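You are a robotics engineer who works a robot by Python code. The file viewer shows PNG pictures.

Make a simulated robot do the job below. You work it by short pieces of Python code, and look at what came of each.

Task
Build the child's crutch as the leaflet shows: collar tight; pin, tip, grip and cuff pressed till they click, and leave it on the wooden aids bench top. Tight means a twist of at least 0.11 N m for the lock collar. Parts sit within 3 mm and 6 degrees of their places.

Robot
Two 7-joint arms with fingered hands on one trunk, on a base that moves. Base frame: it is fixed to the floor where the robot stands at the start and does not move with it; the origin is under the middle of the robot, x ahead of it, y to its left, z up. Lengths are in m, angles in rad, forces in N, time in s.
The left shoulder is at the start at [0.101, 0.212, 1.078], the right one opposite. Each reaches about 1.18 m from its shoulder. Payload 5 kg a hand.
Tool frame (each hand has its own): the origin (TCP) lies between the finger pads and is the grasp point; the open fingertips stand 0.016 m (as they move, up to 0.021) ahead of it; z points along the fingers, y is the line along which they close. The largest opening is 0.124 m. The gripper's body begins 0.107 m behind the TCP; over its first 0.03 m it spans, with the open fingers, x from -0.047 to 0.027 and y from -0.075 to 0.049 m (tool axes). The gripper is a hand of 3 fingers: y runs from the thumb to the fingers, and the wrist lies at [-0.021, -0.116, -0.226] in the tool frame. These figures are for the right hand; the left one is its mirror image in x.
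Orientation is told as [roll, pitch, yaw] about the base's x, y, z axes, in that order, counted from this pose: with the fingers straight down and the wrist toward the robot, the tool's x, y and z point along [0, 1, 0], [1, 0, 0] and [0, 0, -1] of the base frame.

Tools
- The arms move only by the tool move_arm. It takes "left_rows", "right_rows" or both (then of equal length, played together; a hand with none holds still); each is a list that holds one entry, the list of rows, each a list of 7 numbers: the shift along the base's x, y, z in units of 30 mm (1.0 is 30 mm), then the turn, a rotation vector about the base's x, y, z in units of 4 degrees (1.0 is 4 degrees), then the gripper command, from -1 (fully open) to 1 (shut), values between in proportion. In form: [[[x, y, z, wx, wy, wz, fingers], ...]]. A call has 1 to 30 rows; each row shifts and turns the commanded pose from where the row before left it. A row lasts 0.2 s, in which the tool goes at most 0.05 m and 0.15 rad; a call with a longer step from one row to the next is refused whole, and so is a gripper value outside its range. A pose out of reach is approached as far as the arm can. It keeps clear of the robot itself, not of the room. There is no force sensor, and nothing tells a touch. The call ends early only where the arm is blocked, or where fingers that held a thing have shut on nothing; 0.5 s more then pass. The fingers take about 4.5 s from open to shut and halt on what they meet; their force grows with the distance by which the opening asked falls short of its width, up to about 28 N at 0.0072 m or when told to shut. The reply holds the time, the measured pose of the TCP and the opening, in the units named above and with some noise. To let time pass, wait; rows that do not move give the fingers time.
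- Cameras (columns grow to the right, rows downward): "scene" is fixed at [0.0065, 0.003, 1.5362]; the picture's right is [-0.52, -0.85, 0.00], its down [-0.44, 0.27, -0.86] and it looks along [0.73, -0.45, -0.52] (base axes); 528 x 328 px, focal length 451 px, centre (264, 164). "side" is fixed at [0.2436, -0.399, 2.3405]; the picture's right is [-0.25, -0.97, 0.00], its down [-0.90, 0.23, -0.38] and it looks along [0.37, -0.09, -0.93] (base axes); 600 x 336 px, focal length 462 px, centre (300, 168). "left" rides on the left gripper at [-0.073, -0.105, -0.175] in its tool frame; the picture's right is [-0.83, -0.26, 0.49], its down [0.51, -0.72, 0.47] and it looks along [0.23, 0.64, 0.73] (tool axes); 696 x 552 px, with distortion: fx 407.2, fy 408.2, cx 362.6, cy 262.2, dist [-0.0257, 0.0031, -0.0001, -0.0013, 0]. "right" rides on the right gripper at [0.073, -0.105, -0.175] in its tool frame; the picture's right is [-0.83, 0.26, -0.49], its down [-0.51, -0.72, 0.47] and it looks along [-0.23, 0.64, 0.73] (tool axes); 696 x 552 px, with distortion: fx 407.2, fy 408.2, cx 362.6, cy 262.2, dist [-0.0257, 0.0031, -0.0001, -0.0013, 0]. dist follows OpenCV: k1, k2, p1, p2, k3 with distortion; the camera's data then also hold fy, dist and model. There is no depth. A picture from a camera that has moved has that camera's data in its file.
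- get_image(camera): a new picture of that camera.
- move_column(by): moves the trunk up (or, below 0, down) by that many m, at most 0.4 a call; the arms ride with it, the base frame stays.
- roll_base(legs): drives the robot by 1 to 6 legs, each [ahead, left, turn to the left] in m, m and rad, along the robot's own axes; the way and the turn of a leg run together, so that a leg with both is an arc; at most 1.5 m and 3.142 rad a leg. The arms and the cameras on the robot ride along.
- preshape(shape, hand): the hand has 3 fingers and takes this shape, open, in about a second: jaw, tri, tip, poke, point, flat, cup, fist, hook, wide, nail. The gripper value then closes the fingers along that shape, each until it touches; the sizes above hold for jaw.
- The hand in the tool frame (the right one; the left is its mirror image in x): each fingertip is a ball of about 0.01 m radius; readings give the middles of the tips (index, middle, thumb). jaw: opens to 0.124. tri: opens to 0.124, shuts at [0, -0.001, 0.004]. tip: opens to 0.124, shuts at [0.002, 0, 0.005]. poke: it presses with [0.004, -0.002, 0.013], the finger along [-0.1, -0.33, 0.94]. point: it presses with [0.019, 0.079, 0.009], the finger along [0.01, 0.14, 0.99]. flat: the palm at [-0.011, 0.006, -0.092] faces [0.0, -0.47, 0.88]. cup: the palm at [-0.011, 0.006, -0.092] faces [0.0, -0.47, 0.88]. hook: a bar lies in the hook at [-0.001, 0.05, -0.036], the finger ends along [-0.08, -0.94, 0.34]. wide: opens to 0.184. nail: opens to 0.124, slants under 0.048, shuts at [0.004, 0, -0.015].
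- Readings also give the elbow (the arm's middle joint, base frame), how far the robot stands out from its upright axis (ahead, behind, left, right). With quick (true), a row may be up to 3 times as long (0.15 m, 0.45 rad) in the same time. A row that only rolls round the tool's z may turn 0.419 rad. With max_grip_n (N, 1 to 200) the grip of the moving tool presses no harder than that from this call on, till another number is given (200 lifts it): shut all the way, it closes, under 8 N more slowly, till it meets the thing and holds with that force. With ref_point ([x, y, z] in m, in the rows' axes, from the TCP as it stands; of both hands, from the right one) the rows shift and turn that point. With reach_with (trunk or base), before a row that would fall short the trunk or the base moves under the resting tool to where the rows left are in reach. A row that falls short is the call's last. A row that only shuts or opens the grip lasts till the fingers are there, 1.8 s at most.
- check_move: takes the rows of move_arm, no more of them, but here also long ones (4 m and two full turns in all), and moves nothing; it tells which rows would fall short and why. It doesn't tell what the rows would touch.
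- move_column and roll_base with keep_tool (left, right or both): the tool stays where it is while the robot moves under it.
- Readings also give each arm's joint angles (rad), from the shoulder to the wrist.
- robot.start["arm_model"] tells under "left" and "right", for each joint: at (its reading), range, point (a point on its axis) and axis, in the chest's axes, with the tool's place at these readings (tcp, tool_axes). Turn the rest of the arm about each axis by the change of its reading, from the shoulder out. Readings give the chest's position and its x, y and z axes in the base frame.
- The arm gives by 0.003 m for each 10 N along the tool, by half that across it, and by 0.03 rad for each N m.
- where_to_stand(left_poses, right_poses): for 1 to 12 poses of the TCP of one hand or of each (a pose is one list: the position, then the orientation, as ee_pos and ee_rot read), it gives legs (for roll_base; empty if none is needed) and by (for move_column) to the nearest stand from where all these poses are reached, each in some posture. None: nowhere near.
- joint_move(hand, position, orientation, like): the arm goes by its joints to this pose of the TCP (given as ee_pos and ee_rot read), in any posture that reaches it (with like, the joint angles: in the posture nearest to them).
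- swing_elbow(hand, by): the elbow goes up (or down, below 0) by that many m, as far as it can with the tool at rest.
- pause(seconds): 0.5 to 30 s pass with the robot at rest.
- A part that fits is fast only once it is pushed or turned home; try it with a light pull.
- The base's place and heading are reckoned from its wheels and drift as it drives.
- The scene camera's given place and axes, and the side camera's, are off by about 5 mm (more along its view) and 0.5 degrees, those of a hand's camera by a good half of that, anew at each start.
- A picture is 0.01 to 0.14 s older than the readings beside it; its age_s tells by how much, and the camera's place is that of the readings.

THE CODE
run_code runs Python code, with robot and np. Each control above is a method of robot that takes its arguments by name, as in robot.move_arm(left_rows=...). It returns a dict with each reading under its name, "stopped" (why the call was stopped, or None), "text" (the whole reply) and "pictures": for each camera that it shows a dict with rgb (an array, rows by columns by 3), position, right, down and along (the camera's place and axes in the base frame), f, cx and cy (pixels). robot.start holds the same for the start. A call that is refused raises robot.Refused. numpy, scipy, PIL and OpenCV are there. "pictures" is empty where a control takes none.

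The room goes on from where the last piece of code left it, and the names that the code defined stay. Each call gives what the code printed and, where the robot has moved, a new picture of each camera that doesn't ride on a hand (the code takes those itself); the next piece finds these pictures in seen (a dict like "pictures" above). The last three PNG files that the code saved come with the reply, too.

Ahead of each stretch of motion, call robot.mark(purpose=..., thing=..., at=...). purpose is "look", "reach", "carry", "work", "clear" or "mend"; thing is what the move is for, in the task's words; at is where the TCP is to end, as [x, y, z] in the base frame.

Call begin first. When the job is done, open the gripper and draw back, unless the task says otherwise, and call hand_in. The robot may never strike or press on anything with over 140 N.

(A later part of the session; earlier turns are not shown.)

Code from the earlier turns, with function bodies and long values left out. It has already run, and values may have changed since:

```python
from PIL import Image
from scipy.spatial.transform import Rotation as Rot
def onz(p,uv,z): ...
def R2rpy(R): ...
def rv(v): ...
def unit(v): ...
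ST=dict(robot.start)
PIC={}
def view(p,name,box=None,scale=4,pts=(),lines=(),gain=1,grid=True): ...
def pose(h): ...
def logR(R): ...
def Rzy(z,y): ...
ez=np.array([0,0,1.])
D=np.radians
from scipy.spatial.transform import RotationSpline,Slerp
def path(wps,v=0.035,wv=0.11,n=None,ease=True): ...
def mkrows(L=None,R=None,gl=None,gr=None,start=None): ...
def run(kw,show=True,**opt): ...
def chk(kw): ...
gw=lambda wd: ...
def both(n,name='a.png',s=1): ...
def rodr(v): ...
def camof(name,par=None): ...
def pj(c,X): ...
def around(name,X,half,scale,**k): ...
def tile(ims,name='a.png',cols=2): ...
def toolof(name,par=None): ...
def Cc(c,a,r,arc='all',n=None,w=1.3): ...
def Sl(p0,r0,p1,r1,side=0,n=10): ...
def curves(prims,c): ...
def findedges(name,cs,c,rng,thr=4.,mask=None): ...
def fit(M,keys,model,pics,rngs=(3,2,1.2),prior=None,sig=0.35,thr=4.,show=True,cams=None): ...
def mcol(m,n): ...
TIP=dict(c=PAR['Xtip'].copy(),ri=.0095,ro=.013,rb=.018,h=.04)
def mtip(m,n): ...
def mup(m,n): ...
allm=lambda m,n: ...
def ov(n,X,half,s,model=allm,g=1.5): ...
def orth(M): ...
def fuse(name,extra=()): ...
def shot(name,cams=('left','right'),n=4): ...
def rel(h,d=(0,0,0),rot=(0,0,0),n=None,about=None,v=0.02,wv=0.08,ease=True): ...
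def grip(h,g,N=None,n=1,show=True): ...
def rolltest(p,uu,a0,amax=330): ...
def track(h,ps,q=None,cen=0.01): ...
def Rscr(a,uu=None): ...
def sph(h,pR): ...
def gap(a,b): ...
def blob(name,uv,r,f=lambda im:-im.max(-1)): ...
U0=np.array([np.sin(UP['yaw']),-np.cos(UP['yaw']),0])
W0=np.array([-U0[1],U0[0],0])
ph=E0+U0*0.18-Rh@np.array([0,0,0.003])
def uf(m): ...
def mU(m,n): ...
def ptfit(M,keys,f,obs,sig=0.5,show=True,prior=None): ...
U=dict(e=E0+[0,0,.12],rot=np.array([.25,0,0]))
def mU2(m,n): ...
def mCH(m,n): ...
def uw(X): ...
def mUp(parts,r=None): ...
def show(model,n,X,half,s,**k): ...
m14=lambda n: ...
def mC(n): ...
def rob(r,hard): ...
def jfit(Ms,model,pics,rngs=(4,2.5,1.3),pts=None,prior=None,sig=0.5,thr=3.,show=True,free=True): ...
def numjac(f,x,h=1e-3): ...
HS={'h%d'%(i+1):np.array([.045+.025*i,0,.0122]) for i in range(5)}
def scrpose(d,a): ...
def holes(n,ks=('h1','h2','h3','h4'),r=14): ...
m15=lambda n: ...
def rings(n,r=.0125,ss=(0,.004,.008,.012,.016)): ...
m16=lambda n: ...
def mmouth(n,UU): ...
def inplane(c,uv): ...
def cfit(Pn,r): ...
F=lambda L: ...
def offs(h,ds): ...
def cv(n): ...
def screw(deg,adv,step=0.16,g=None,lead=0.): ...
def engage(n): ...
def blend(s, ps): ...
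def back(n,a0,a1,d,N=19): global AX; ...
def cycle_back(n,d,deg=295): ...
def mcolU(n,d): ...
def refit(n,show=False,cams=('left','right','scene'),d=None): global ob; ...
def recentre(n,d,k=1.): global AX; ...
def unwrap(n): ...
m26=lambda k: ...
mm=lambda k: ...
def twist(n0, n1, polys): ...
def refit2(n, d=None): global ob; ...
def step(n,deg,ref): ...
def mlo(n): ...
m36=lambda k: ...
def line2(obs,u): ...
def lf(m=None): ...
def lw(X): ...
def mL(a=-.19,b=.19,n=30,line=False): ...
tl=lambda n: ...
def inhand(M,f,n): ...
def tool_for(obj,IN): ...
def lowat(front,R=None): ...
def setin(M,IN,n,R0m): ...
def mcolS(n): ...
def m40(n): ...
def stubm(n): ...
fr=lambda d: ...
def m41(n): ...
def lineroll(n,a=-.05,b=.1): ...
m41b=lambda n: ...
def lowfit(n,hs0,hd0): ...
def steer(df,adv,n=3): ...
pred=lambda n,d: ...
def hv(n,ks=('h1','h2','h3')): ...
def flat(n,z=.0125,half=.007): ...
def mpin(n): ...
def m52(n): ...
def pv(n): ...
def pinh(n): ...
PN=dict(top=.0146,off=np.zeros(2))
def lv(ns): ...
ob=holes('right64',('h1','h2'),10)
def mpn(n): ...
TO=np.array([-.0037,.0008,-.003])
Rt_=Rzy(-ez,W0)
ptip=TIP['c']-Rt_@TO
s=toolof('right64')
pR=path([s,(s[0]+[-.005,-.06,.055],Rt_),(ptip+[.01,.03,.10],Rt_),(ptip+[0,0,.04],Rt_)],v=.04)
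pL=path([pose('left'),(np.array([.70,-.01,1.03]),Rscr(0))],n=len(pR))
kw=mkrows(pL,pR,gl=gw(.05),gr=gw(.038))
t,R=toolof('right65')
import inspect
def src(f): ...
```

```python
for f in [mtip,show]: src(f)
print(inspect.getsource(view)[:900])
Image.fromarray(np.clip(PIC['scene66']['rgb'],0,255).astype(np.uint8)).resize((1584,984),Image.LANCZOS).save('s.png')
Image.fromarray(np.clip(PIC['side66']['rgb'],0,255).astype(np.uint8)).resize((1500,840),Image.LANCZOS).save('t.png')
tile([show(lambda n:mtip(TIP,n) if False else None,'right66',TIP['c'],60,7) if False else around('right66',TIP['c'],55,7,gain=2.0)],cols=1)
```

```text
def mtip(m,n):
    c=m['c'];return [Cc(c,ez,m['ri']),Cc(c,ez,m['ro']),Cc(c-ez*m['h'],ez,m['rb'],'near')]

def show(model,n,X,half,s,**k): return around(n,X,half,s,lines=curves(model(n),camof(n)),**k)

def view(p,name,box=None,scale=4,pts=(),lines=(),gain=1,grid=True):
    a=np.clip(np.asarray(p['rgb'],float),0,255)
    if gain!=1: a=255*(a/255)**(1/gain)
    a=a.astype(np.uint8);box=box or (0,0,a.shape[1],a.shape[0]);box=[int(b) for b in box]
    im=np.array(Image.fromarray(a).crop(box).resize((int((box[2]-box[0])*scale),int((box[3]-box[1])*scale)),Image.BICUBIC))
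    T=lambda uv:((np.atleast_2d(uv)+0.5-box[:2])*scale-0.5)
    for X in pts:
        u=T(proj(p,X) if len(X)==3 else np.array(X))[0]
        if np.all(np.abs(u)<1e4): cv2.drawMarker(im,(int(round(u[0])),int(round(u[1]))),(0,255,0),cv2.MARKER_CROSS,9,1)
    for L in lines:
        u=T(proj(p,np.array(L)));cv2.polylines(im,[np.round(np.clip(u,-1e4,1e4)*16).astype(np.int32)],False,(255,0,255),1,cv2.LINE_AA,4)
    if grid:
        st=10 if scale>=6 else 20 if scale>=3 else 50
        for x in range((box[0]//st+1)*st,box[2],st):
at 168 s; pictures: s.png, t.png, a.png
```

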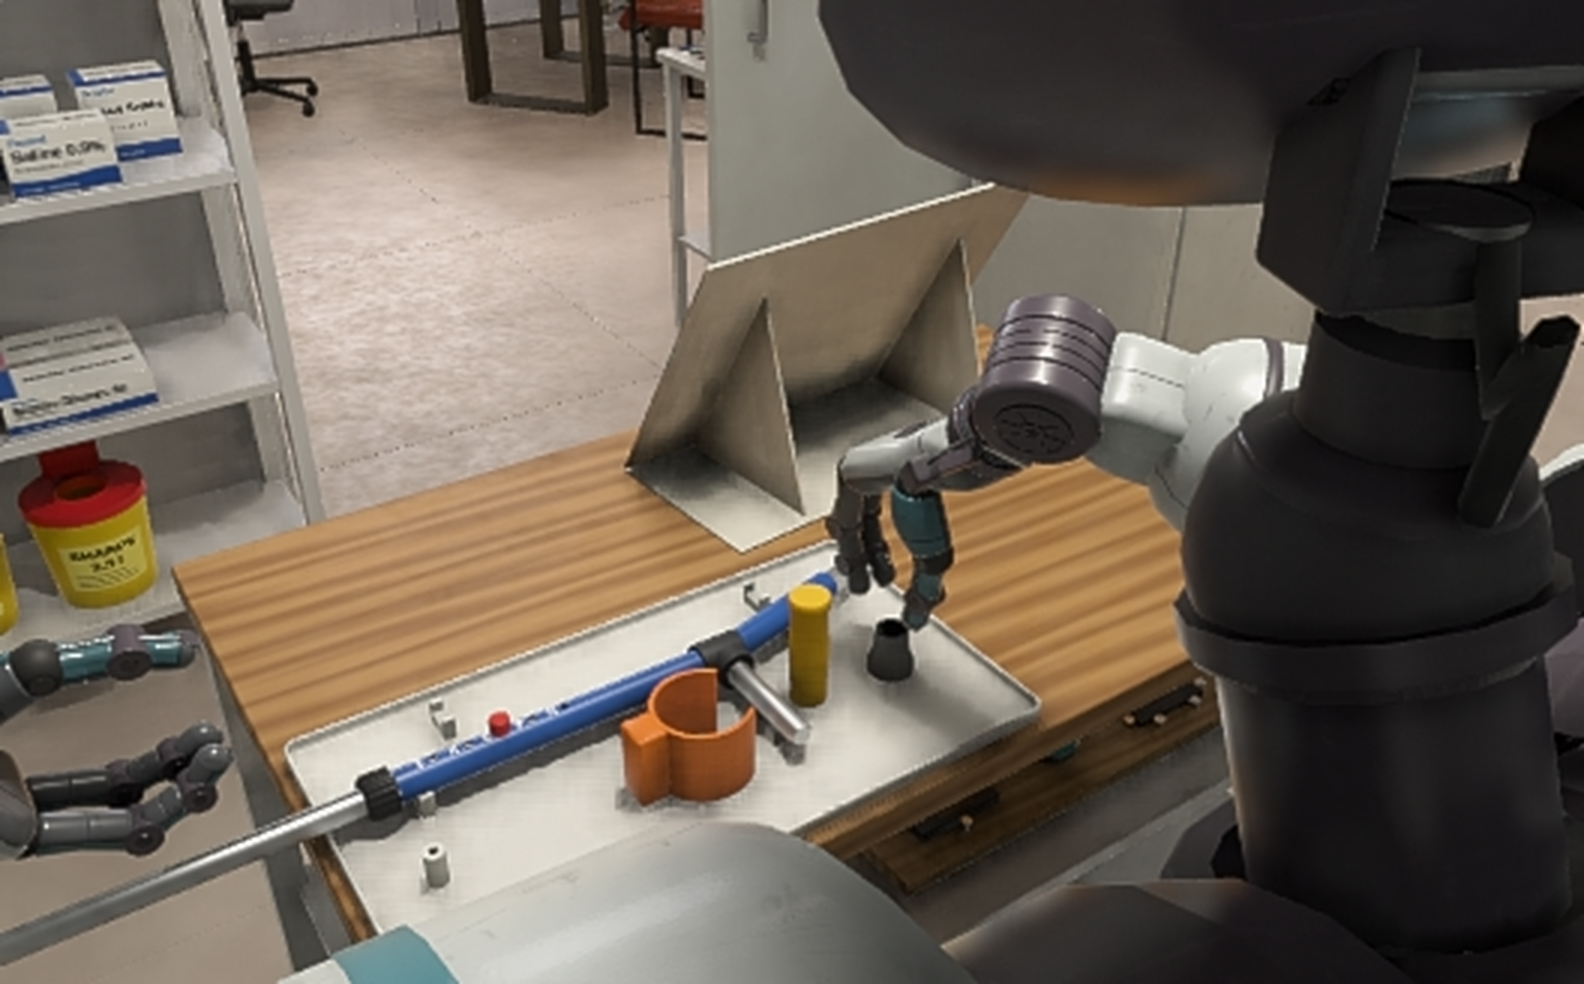

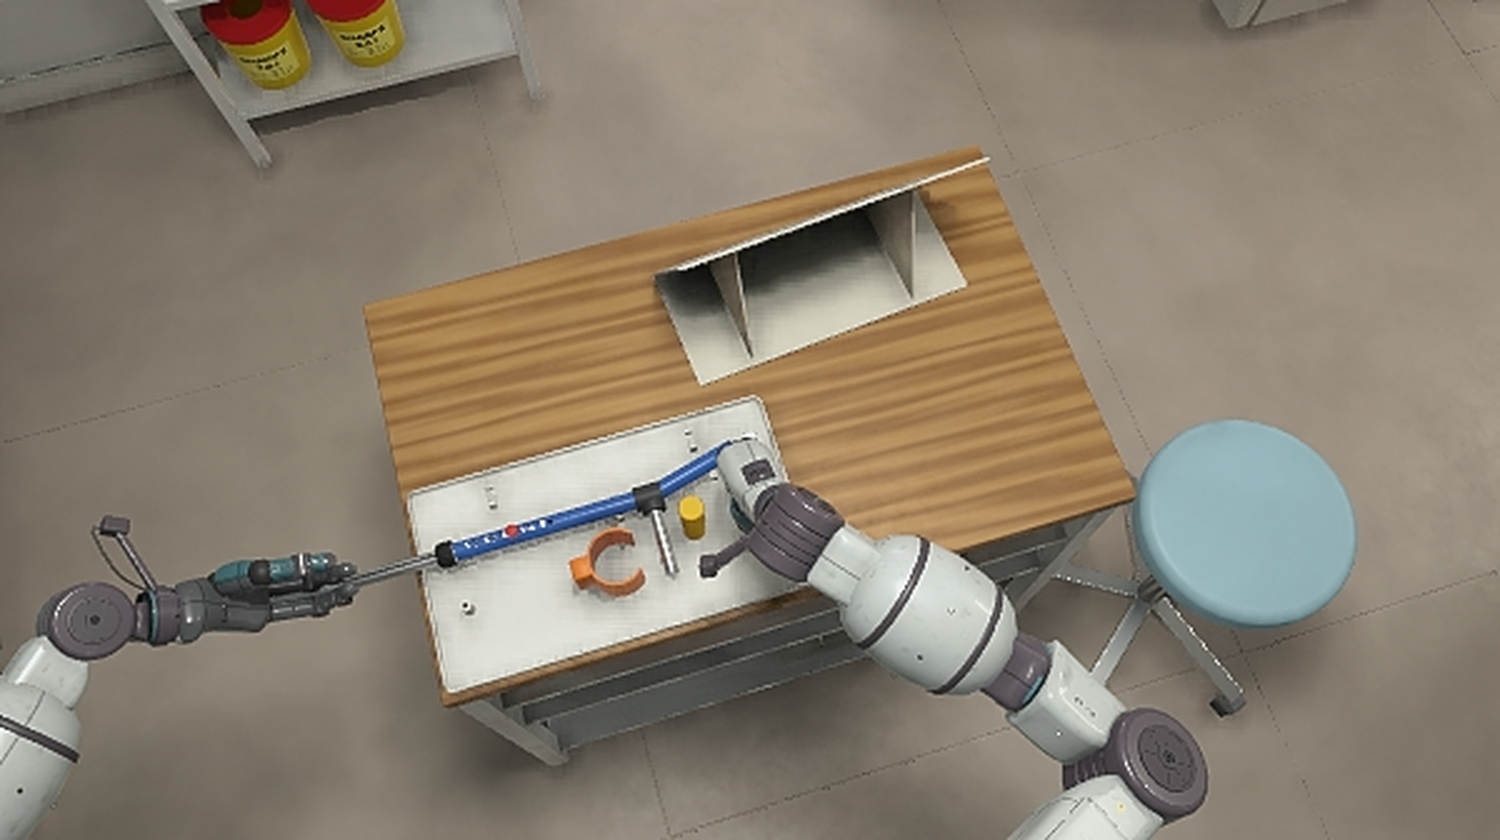

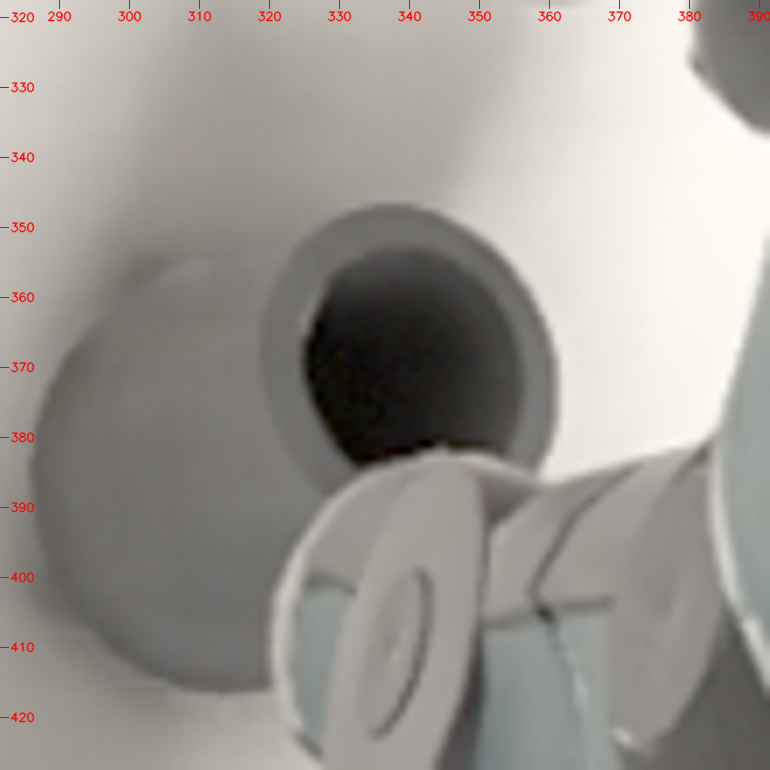

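```python
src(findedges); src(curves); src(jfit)
print(PIC['right65'].get('occ'))
c=camof('right66');print(pj(c,TIP['c']))
X=onz(c,(340.3,371.0),TIP['c'][2]);print(X)
p,R=toolof('right66');print(p,R.T@(X-p))
```

```text
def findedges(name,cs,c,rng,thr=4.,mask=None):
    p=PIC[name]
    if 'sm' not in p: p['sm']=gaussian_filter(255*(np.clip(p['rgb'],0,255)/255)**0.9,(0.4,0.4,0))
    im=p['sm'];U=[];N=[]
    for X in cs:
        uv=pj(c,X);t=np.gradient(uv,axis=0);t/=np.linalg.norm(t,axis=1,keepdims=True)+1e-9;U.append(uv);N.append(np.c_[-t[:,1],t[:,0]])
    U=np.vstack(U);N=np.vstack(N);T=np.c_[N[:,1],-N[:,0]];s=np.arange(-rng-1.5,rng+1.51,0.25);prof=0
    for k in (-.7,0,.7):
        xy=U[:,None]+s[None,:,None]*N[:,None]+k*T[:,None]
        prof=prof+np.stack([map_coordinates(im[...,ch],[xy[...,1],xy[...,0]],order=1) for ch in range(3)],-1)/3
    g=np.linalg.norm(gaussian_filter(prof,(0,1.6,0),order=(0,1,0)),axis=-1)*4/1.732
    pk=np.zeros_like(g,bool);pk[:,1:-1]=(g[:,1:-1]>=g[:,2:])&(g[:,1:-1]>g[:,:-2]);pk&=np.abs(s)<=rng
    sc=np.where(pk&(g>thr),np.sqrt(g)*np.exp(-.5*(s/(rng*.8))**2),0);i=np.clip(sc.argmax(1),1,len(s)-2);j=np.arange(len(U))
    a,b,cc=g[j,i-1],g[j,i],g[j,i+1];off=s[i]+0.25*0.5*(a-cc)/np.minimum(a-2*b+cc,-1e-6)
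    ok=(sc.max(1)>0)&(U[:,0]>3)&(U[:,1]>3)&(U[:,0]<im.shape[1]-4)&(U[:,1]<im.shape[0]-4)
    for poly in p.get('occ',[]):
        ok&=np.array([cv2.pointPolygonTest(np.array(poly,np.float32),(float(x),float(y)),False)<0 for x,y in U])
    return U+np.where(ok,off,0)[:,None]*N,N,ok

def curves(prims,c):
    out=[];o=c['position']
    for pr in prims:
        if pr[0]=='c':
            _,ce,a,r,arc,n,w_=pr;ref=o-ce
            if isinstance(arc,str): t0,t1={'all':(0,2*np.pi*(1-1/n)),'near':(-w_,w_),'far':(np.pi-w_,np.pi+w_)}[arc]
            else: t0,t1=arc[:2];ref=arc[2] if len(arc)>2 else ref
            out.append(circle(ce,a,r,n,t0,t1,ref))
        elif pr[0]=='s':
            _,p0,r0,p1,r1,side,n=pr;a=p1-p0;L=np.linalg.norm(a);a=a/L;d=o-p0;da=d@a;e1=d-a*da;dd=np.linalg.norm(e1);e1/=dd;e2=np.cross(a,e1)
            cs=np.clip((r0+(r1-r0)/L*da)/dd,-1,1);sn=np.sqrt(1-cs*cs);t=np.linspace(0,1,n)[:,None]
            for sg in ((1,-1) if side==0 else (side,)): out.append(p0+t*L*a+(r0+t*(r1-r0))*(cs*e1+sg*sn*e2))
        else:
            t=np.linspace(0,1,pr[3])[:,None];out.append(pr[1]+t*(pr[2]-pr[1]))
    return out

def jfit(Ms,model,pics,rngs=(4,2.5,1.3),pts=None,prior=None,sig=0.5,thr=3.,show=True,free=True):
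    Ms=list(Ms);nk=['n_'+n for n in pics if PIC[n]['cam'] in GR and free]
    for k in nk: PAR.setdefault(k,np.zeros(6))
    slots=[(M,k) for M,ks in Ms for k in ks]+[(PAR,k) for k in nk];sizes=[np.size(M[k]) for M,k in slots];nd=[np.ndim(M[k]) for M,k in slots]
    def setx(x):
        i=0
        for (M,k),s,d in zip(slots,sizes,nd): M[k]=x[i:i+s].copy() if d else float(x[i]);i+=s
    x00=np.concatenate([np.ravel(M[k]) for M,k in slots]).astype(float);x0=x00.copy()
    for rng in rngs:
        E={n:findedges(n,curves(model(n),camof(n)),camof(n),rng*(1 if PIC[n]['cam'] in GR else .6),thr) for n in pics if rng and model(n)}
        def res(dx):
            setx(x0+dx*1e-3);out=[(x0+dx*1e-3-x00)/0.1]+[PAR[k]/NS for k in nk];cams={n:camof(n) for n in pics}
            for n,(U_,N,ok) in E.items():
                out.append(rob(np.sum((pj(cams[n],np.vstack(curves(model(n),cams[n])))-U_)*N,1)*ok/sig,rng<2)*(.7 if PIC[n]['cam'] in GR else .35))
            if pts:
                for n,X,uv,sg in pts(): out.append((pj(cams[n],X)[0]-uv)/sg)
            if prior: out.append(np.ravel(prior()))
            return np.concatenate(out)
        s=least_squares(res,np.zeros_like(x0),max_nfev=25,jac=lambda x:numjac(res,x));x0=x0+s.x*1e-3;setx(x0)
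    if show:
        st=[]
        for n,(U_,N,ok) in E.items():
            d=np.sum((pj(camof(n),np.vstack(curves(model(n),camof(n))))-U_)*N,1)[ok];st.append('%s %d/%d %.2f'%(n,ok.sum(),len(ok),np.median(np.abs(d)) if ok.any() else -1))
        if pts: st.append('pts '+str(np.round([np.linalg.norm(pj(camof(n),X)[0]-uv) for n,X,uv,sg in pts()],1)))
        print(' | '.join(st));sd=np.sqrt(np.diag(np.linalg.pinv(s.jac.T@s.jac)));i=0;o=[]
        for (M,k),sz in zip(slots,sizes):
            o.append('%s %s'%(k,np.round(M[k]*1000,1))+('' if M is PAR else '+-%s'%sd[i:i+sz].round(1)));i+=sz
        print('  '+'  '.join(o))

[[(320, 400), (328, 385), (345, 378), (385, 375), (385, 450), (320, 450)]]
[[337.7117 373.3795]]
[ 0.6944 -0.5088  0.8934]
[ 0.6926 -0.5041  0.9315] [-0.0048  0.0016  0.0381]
at 168 s; pictures: none, as the robot has not moved
```

```python
TIP['c']=X.copy()
p,R=toolof('right66');TO=np.array([-.0037,.0008,-.003]);d=X-(p+R@TO);print(d)
robot.mark(purpose='reach',thing='tip',at=list(map(float,p+d)))
run(mkrows(R=rel('right',d,n=4)))
grip('right',1,14,n=2)
shot('67',cams=('right','scene'))
tile([around('right67',TIP['c'],70,5,gain=2.0),around('scene67',TIP['c'],35,10,gain=1.6)])
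```

```text
[ 0.0009 -0.0011 -0.0411]
t 168.6 stopped: None
right [0.6924, -0.5038, 0.8897] [0.0, 0.001, 0.048] w 0.038 q [0.925, 0.99, -0.639, 2.086, 0.668, -1.29, 0.761] elb [0.2471, -0.8168, 1.0431]
right joints allow a turn about the tool's z of : [2.094, -3.84]
t 170.6 right width 0.0206 [[0.0081, 0.0165, 0.0056], [-0.0161, 0.0205, 0.0046], [0.0007, -0.0212, 0.0032]]
at 171 s; pictures: scene, side, a.png
```

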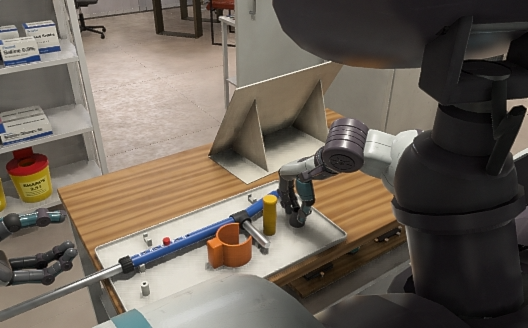

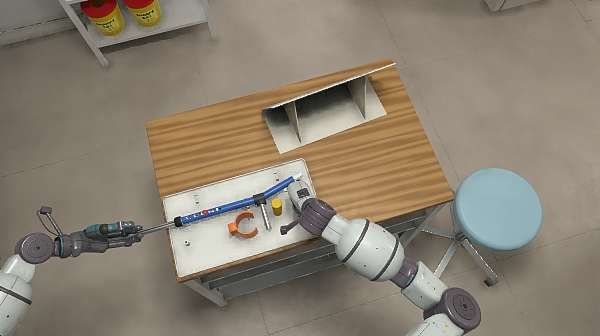

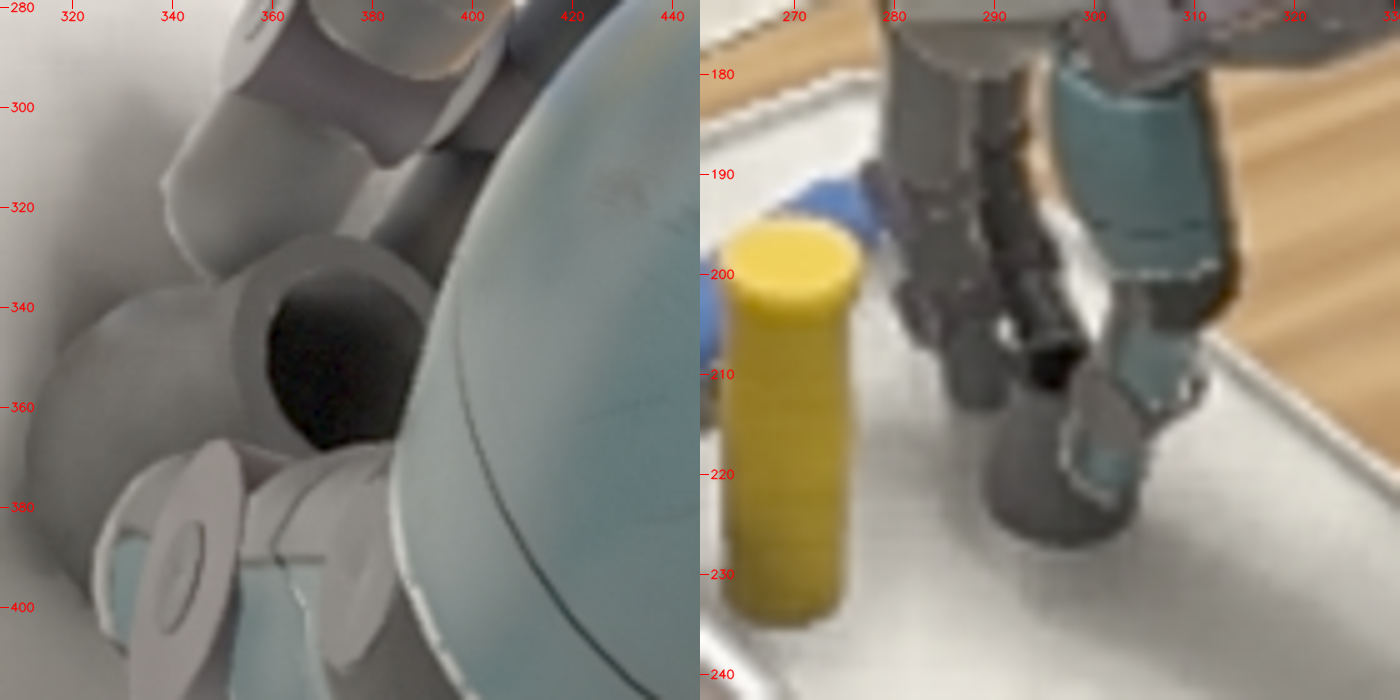

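```python
c=camof('right67');X=onz(c,(376.3,351.5),TIP['c'][2]);p,R=toolof('right67');TR=R.T@(X-p);print(TR)
pl,Rl=toolof('left66');print(pl,Rl.round(3))
# foot bottom in left tool
FL=np.array([.0037,.0015,-.003]);foot=pl+Rl@FL;ax=Rl[:,2]
Rr=Rzy(-ax,W0);pr=foot+ax*TIP['h']-Rr@TR;print(pr,R2rpy(Rr))
p0,R0=pose('right')
sl=Slerp([0,1],Rot.from_matrix([R0,Rr]));S=lambda t:sl(t).as_matrix()
wps=[(p0,R0),(p0+[0,-.002,.045],S(.02)),(np.array([.694,-.485,1.0]),S(.2)),(np.array([.70,-.36,1.03]),S(.55)),(pr+ax*.09,S(.97)),(pr+ax*.03,Rr)]
ps=path(wps,v=.04,wv=.12)+[(pr+ax*.016,Rr),(pr+ax*.006,Rr),(pr,Rr)]
kw=mkrows(R=ps);print(len(ps));chk(kw)
for (p_,R_),(q,m) in zip(ps,track('right',ps)): print(p_.round(3),(p_+R_@(TR+[0,0,TIP['h']])).round(3),q.round(2),np.round(m,2),round(gap((pl,Rl),(p_,R_)),3))
```

```text
[-0.0051  0.0006 -0.0023]
[ 0.6997 -0.0123  1.0285] [[-0.999  0.003  0.049]
 [-0.049  0.006 -0.999]
 [-0.003 -1.    -0.006]]
[ 0.6971 -0.0465  1.0319] [1.577  0.     0.0488]
21
every row is in reach
[ 0.692 -0.505  0.907] [ 0.693 -0.51   0.87 ] [ 0.95  1.   -0.63  2.1   0.7  -1.3   0.76] 0.42 0.398
[ 0.692 -0.506  0.94 ] [ 0.693 -0.509  0.903] [ 0.98  1.02 -0.61  2.11  0.77 -1.32  0.76] 0.4 0.408
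[ 0.693 -0.499  0.974] [ 0.694 -0.499  0.937] [ 1.    1.04 -0.56  2.11  0.9  -1.29  0.78] 0.4 0.428
[ 0.694 -0.49   0.994] [ 0.694 -0.485  0.957] [ 0.99  1.06 -0.51  2.1   1.   -1.23  0.79] 0.41 0.427
[ 0.694 -0.478  1.005] [ 0.695 -0.469  0.969] [ 0.97  1.06 -0.48  2.09  1.09 -1.17  0.8 ] 0.43 0.415
[ 0.696 -0.459  1.014] [ 0.696 -0.446  0.979] [ 0.95  1.05 -0.46  2.08  1.16 -1.11  0.83] 0.43 0.396
[ 0.697 -0.431  1.022] [ 0.697 -0.415  0.988] [ 0.93  1.01 -0.44  2.07  1.2  -1.05  0.86] 0.44 0.369
[ 0.699 -0.399  1.027] [ 0.698 -0.379  0.996] [ 0.92  0.97 -0.44  2.07  1.22 -1.    0.9 ] 0.44 0.338
[ 0.7   -0.368  1.03 ] [ 0.699 -0.344  1.001] [ 0.89  0.92 -0.44  2.07  1.23 -0.94  0.93] 0.44 0.307
[ 0.7   -0.339  1.03 ] [ 0.7   -0.312  1.005] [ 0.86  0.87 -0.44  2.06  1.25 -0.87  0.95] 0.45 0.278
[ 0.701 -0.309  1.031] [ 0.7   -0.279  1.008] [ 0.84  0.81 -0.44  2.05  1.26 -0.8   0.97] 0.46 0.249
[ 0.701 -0.276  1.031] [ 0.7   -0.244  1.012] [ 0.81  0.75 -0.46  2.04  1.26 -0.73  0.98] 0.47 0.217
[ 0.701 -0.241  1.031] [ 0.7   -0.207  1.016] [ 0.79  0.67 -0.47  2.02  1.26 -0.65  0.99] 0.49 0.182
[ 0.701 -0.203  1.031] [ 0.7   -0.167  1.02 ] [ 0.78  0.59 -0.5   2.    1.25 -0.58  1.  ] 0.51 0.144
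[ 0.701 -0.164  1.031] [ 0.7   -0.128  1.023] [ 0.77  0.52 -0.53  1.98  1.23 -0.53  1.01] 0.54 0.107
[ 0.701 -0.126  1.031] [ 0.7   -0.089  1.025] [ 0.77  0.44 -0.57  1.95  1.18 -0.49  1.03] 0.56 0.071
[ 0.7   -0.094  1.032] [ 0.698 -0.057  1.026] [ 0.77  0.38 -0.59  1.93  1.1  -0.48  1.07] 0.58 0.042
[ 0.699 -0.076  1.032] [ 0.697 -0.039  1.027] [ 0.78  0.35 -0.61  1.92  1.07 -0.47  1.09] 0.59 0.027
[ 0.698 -0.063  1.032] [ 0.697 -0.026  1.027] [ 0.78  0.33 -0.62  1.92  1.03 -0.47  1.11] 0.6 0.015
[ 0.697 -0.053  1.032] [ 0.696 -0.016  1.027] [ 0.79  0.31 -0.63  1.91  1.   -0.47  1.13] 0.6 0.008
[ 0.697 -0.047  1.032] [ 0.696 -0.01   1.027] [ 0.79  0.31 -0.64  1.91  0.98 -0.47  1.15] 0.6 0.004
at 171 s; pictures: scene, side
```

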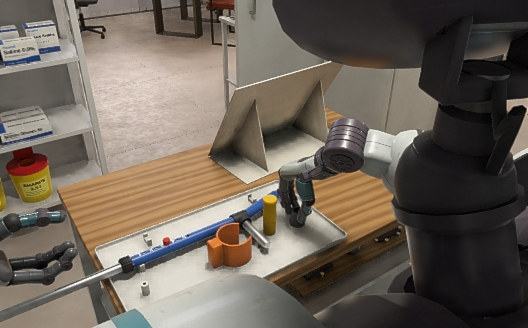

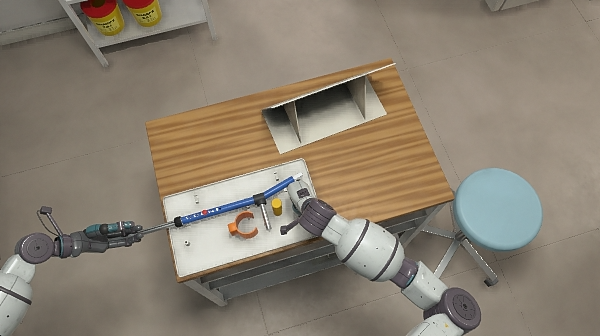

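```python
wps[2]=(np.array([.694,-.488,1.008]),S(.2))
ps=path(wps,v=.04,wv=.12)+[(pr+ax*.016,Rr),(pr+ax*.006,Rr),(pr,Rr)]
robot.mark(purpose='carry',thing='tip',at=list(map(float,pr)))
run(mkrows(R=ps))
shot('68',cams=('left','right','scene'))
mid=foot+ax*.02
def mtip2(m,n):
    c=m['c'];a=unit(m['a']);return [Cc(c,a,TIP['ri']),Cc(c,a,TIP['ro']),Cc(c-a*TIP['h'],a,TIP['rb']),Sl(c,TIP['ro'],c-a*TIP['h'],TIP['rb'])]
T2={'c':foot+ax*TIP['h'],'a':ax.copy()}
tile([show(lambda n:mtip2(T2,n),n,mid,h_,s_,gain=1.8) for n,h_,s_ in (('left68',70,5),('right68',70,5),('scene68',35,10))])
```

```text
t 175.3 stopped: None
right [0.697, -0.0484, 1.0308] [1.568, 0.0, 0.049] w 0.0195 q [0.724, 0.213, -0.529, 1.911, 1.012, -0.574, 1.018] elb [0.2576, -0.5128, 0.8373]
right joints allow a turn about the tool's z of : [2.443, -0.175]
at 175 s; pictures: scene, side, a.png
```

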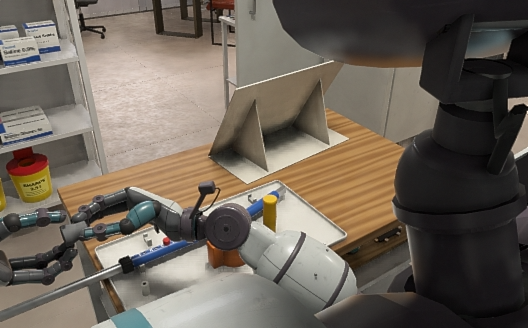

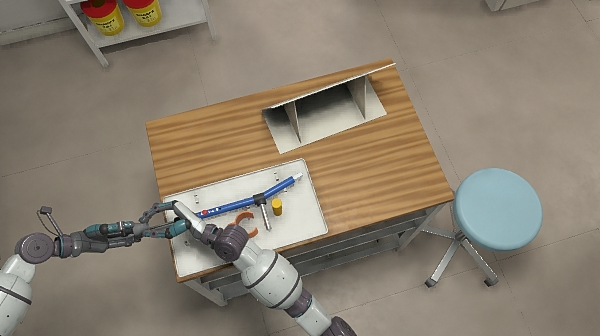

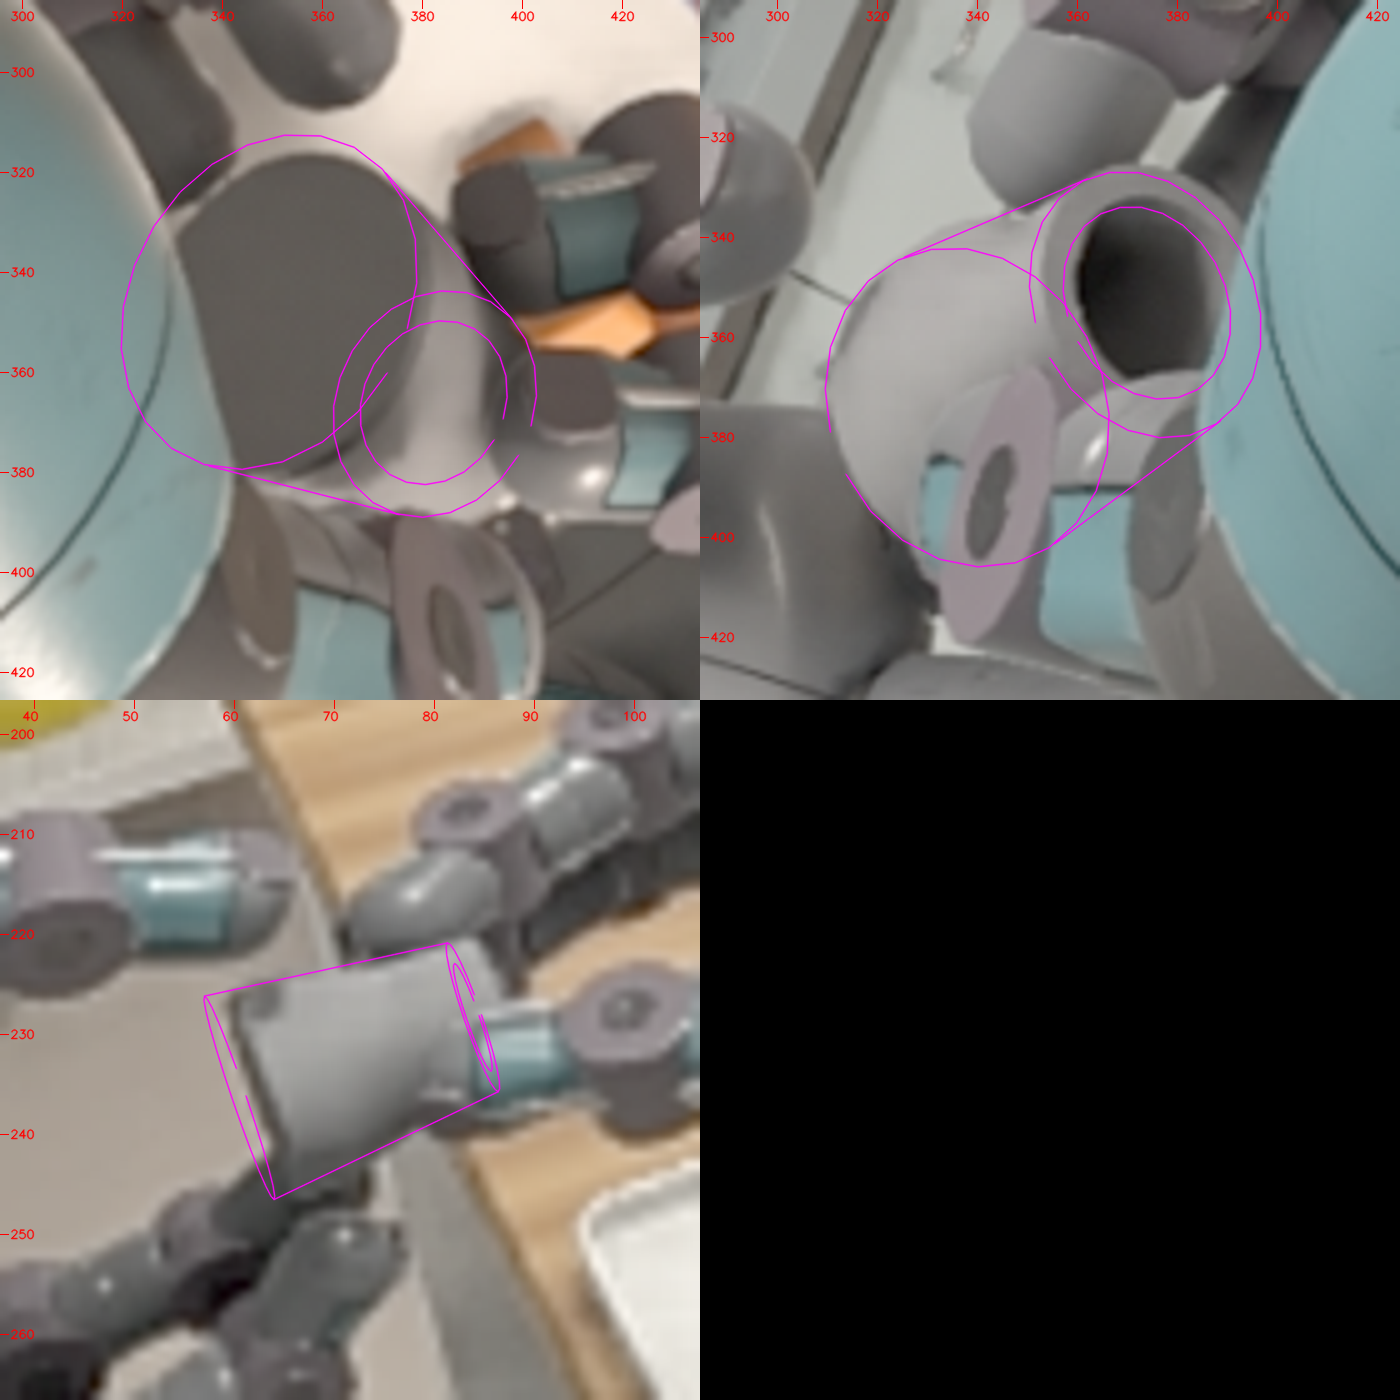

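```python
PIC['left68']['occ']=[[(290,290),(335,290),(345,315),(333,332),(344,378),(380,388),(410,388),(410,430),(290,430)],[(384,310),(430,310),(430,385),(394,385),(394,350)]]
PIC['right68']['occ']=[[(322,420),(324,385),(335,368),(352,362),(385,363),(394,325),(430,325),(430,430)]]
def mt3(n):
    c=T2['c'];a=unit(T2['a']);f=c-a*TIP['h'];cam=PIC[n]['cam']
    if cam=='left': return [Cc(f,a,T2['rf'],n=40)]
    if cam=='right': return [Cc(c,a,TIP['ri']),Cc(c,a,TIP['ro']),Cc(f,a,TIP['rb'],'near')]
    return [Cc(f,a,T2['rf'],'near'),Sl(f+a*.002,.018,f+a*.012,.018,n=4)]
T2['c']=T2['c']+ax*.003;T2['rf']=.018
jfit([(T2,['c','a','rf'])],mt3,['left68','right68','scene68'],rngs=(4,2.5,1.5),prior=lambda:[(np.linalg.norm(T2['a'])-1)/.001])
pl,Rl=toolof('left68');f=T2['c']-unit(T2['a'])*TIP['h'];print('foot in L',Rl.T@(f-pl),Rl.T@unit(T2['a']))
print(ST['left_fingertips'],ST['right_fingertips'])
tile([show(mt3,n,mid,h_,s_,gain=1.8) for n,h_,s_ in (('left68',55,5),('right68',55,5),('scene68',27,10))],cols=3)
```

```text
left68 22/40 0.14 | right68 31/60 0.26 | scene68 16/20 0.16
  c [ 697.7  -52.5 1027.4]+-[0.8 0.7 0.6]  a [  65.  -997.9   -4.9]+-[11.3  1.2  7. ]  rf 18.5+-[0.2]  n_left68 [-0.5  0.2 -0.  -0.  -0.  -0.1]  n_right68 [ 0.5  0.1  0.   0.  -0.  -0.1]
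foot in L [0.0045 0.0003 0.0007] [-0.0155 -0.0011  0.9999]
[[-0.0086, 0.0353, 0.0051], [0.0155, 0.0338, 0.0039], [-0.0003, -0.0356, 0.0031]] [[0.0083, 0.016, 0.0038], [-0.0156, 0.0194, 0.0042], [0.0007, -0.0212, 0.0032]]
at 175 s; pictures: a.png
```

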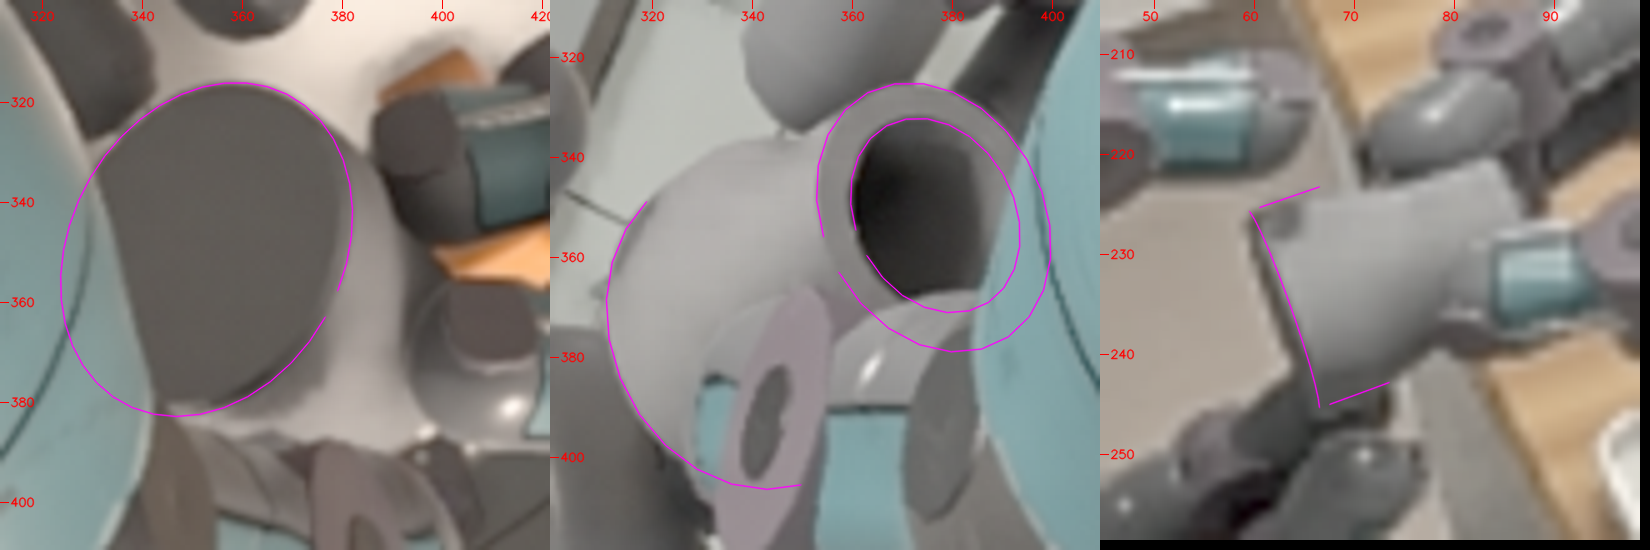

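```python
d=Rl@(np.array([.0045,.0003,.0007])-np.array([.0037,.0012,-.004]))
robot.mark(purpose='reach',thing='tip',at=list(map(float,pl+d)))
run(mkrows(L=rel('left',d,n=1),gl=gw(.044)),show=False)
grip('left',1,20,n=2)
shot('69',cams=('left','right','scene'))
tile([show(mt3,n,mid,h_,s_,gain=1.8) for n,h_,s_ in (('left69',55,5),('right69',55,5),('scene69',27,10))],cols=3)
```

```text
t 177.2 left width 0.0298 [[-0.0079, 0.0243, 0.0056], [0.0163, 0.0262, 0.0052], [0.0001, -0.0246, 0.0034]]
at 177 s; pictures: scene, side, a.png
```

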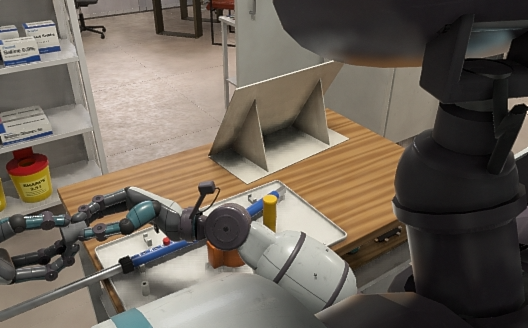

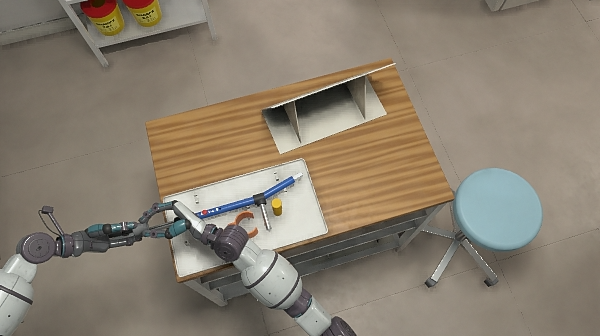

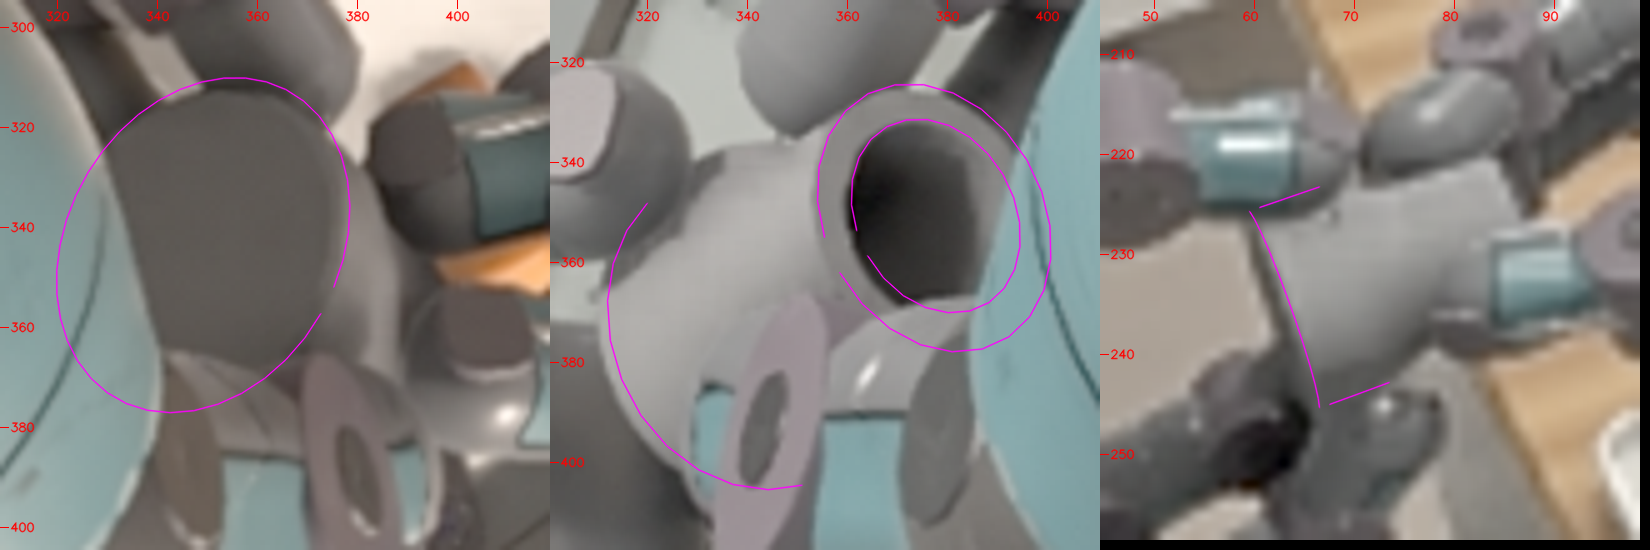

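```python
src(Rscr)
e,RU=uf(U);u,w,zz=RU.T
LE=uw([-.275,0,0]);print('tube end',LE,u)
TL=np.array([.0040,.0005,-.004+TIP['h']])   # tip mouth in left tool
Rflat=Rzy(u,w);print(R2rpy(Rflat),[ (a,np.round(np.linalg.norm(logR(Rscr(D(a))@Rflat.T)),2)) for a in (-90,90)])
ppre=LE-u*.015-Rflat@TL;print(ppre)
pl,Rl=pose('left');sl=Slerp([0,1],Rot.from_matrix([Rl,Rflat]));S=lambda t:sl(t).as_matrix()
Lw=[(pl,Rl),(pl-U0*.05,S(.05)),(np.array([.705,.17,1.0]),S(.6)),(ppre-u*.012+ez*.045,S(.95)),(ppre,Rflat)]
Lp=path(Lw,v=.035,wv=.12)
p0,R0=pose('right');Rh=rv(-U0*D(10))@Rzy(-ez,W0);print(ph, uw([.18,0,0]))
sl2=Slerp([0,1],Rot.from_matrix([R0,Rh]));S2=lambda t:sl2(t).as_matrix()
phov=ph-Rh[:,2]*.035
Rw=[(p0,R0),(p0+U0*.04,S2(.05)),(np.array([.728,-.23,1.0]),S2(.7)),(phov-Rh[:,2]*.025,S2(.97)),(phov,Rh)]
Rp=path(Rw,v=.035,wv=.12);print(len(Lp),len(Rp))
n=max(len(Lp),len(Rp));Lp=path(Lw,v=.035,wv=.12,n=n);Rp=path(Rw,v=.035,wv=.12,n=n)
chk(mkrows(L=Lp,R=Rp))
ext=[(ppre+u*.04,Rflat)]+[(ppre+u*.04-ez*.02,rv(-u*D(a))@Rflat) for a in range(10,101,10)]
for (p_,R_),(q,m) in zip(Lp+ext,track('left',Lp+ext)): print(p_.round(3),q.round(2),np.round(m,2))
chk(mkrows(L=Lp+ext))
```

```text
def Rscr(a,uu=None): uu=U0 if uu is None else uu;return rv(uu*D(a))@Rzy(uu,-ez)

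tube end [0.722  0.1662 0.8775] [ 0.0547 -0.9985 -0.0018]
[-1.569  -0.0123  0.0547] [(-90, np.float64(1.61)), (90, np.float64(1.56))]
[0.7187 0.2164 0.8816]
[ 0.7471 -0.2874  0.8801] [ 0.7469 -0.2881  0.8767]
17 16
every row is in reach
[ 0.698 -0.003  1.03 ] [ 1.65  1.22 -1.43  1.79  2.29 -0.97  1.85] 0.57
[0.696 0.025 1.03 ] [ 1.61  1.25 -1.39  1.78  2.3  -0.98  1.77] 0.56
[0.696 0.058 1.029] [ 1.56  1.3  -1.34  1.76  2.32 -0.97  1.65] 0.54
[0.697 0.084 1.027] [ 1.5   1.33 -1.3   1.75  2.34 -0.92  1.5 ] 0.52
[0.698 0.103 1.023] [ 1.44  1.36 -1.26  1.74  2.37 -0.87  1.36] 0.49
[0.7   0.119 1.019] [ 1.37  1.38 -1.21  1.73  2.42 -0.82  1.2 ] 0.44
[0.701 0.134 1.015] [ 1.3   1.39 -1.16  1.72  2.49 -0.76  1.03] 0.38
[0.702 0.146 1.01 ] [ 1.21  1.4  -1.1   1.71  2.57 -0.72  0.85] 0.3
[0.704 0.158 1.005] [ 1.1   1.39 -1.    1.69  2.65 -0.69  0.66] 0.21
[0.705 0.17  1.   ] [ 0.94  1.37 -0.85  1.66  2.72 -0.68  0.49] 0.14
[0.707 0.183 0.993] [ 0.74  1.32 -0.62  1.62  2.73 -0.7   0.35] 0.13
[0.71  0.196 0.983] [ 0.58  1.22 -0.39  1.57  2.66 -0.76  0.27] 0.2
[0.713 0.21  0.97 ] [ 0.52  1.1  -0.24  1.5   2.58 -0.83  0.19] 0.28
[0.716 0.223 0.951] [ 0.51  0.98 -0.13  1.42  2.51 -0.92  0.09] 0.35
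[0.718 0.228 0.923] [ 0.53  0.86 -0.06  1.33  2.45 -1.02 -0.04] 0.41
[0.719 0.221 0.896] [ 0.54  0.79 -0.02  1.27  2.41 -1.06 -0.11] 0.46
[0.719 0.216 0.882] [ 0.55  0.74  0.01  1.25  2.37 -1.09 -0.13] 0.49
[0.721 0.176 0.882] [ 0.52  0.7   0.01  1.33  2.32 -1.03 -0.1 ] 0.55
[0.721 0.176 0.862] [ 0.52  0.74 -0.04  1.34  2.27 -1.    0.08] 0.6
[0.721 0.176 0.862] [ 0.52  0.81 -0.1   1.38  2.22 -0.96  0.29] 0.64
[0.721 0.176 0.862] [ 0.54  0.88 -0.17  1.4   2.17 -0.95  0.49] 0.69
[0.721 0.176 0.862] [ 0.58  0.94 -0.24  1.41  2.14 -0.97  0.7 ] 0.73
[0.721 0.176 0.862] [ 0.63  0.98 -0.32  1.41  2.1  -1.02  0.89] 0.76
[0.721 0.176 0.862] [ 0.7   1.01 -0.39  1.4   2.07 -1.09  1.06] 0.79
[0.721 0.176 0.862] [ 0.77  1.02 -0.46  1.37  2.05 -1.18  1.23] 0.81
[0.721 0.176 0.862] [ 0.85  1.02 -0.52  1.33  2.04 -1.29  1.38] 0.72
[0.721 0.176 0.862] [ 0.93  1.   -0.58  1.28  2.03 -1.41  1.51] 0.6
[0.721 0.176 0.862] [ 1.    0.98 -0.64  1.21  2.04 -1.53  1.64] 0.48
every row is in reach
at 177 s; pictures: scene, side
```

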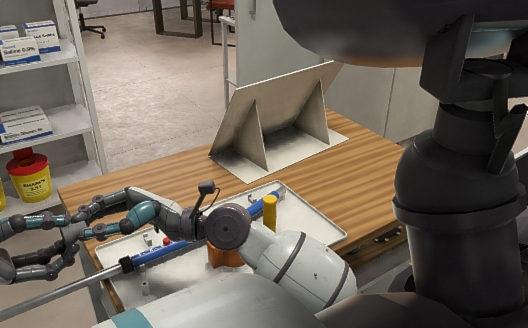

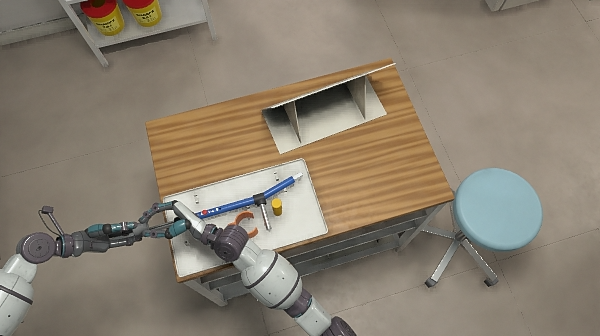

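```python
robot.mark(purpose='clear',thing='tip',at=list(map(float,pose('right')[0])))
grip('right',gw(.037))
shot('70',cams=('left','right','scene','side'),n=6)
PIC['left70']['occ']=[[(290,280),(382,280),(382,316),(372,322),(355,309),(332,318),(344,363),(380,365),(405,372),(410,430),(290,430)]]
PIC['right70']['occ']=[[(318,430),(320,392),(335,379),(352,378),(383,378),(394,325),(430,325),(430,430)]]
def mt3(n):
    c=T2['c'];a=unit(T2['a']);f=c-a*TIP['h'];cam=PIC[n]['cam']
    if cam=='left': return [Cc(f,a,T2['rf'],n=40)]
    if cam=='right': return [Cc(c,a,TIP['ri']),Cc(c,a,TIP['ro']),Cc(f,a,TIP['rb'],'near')]
    return [Cc(f,a,T2['rf'],'near'),Cc(c,a,TIP['ro'],'near',w=1.),Sl(c-a*.002,TIP['ro'],c-a*.008,TIP['ro'],n=4)]
jfit([(T2,['c','a'])],mt3,['left70','right70','scene70'],rngs=(4,2.5,1.5),prior=lambda:[(np.linalg.norm(T2['a'])-1)/.001])
pl,Rl=toolof('left70');TL=Rl.T@(T2['c']-pl);AL=Rl.T@unit(T2['a']);print('mouth in L',TL,AL,ST['left_gripper_width'],ST['left_fingertips'])
tile([show(mt3,n,mid,h_,s_,gain=1.8) for n,h_,s_ in (('left70',55,5),('right70',55,5),('scene70',27,10))]+[around(n,mid,h_,s_,gain=1.8) for n,h_,s_ in (('left70',55,5),('right70',55,5),('scene70',27,10))],cols=3)
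```

```text
t 178.7 right width 0.0374 [[0.0084, 0.0284, 0.0053], [-0.0161, 0.0286, 0.0051], [0.0001, -0.0299, 0.004]]
left70 13/40 0.15 | right70 38/60 0.18 | scene70 24/32 0.12
  c [ 696.6  -52.3 1028.5]+-[0.6 0.5 0.6]  a [  53.7 -998.3  -21.5]+-[9.1 1.1 9.5]  n_left70 [-0.1 -0.1  0.1 -0.1 -0.   0. ]  n_right70 [ 0.   0.4 -0.2  0.  -0.  -0.1]
mouth in L [0.0047 0.0014 0.036 ] [-0.0049  0.0158  0.9999] 0.0296 [[-0.0089, 0.0229, 0.005], [0.0152, 0.0261, 0.005], [0.0001, -0.0246, 0.0034]]
at 179 s; pictures: scene, side, a.png
```

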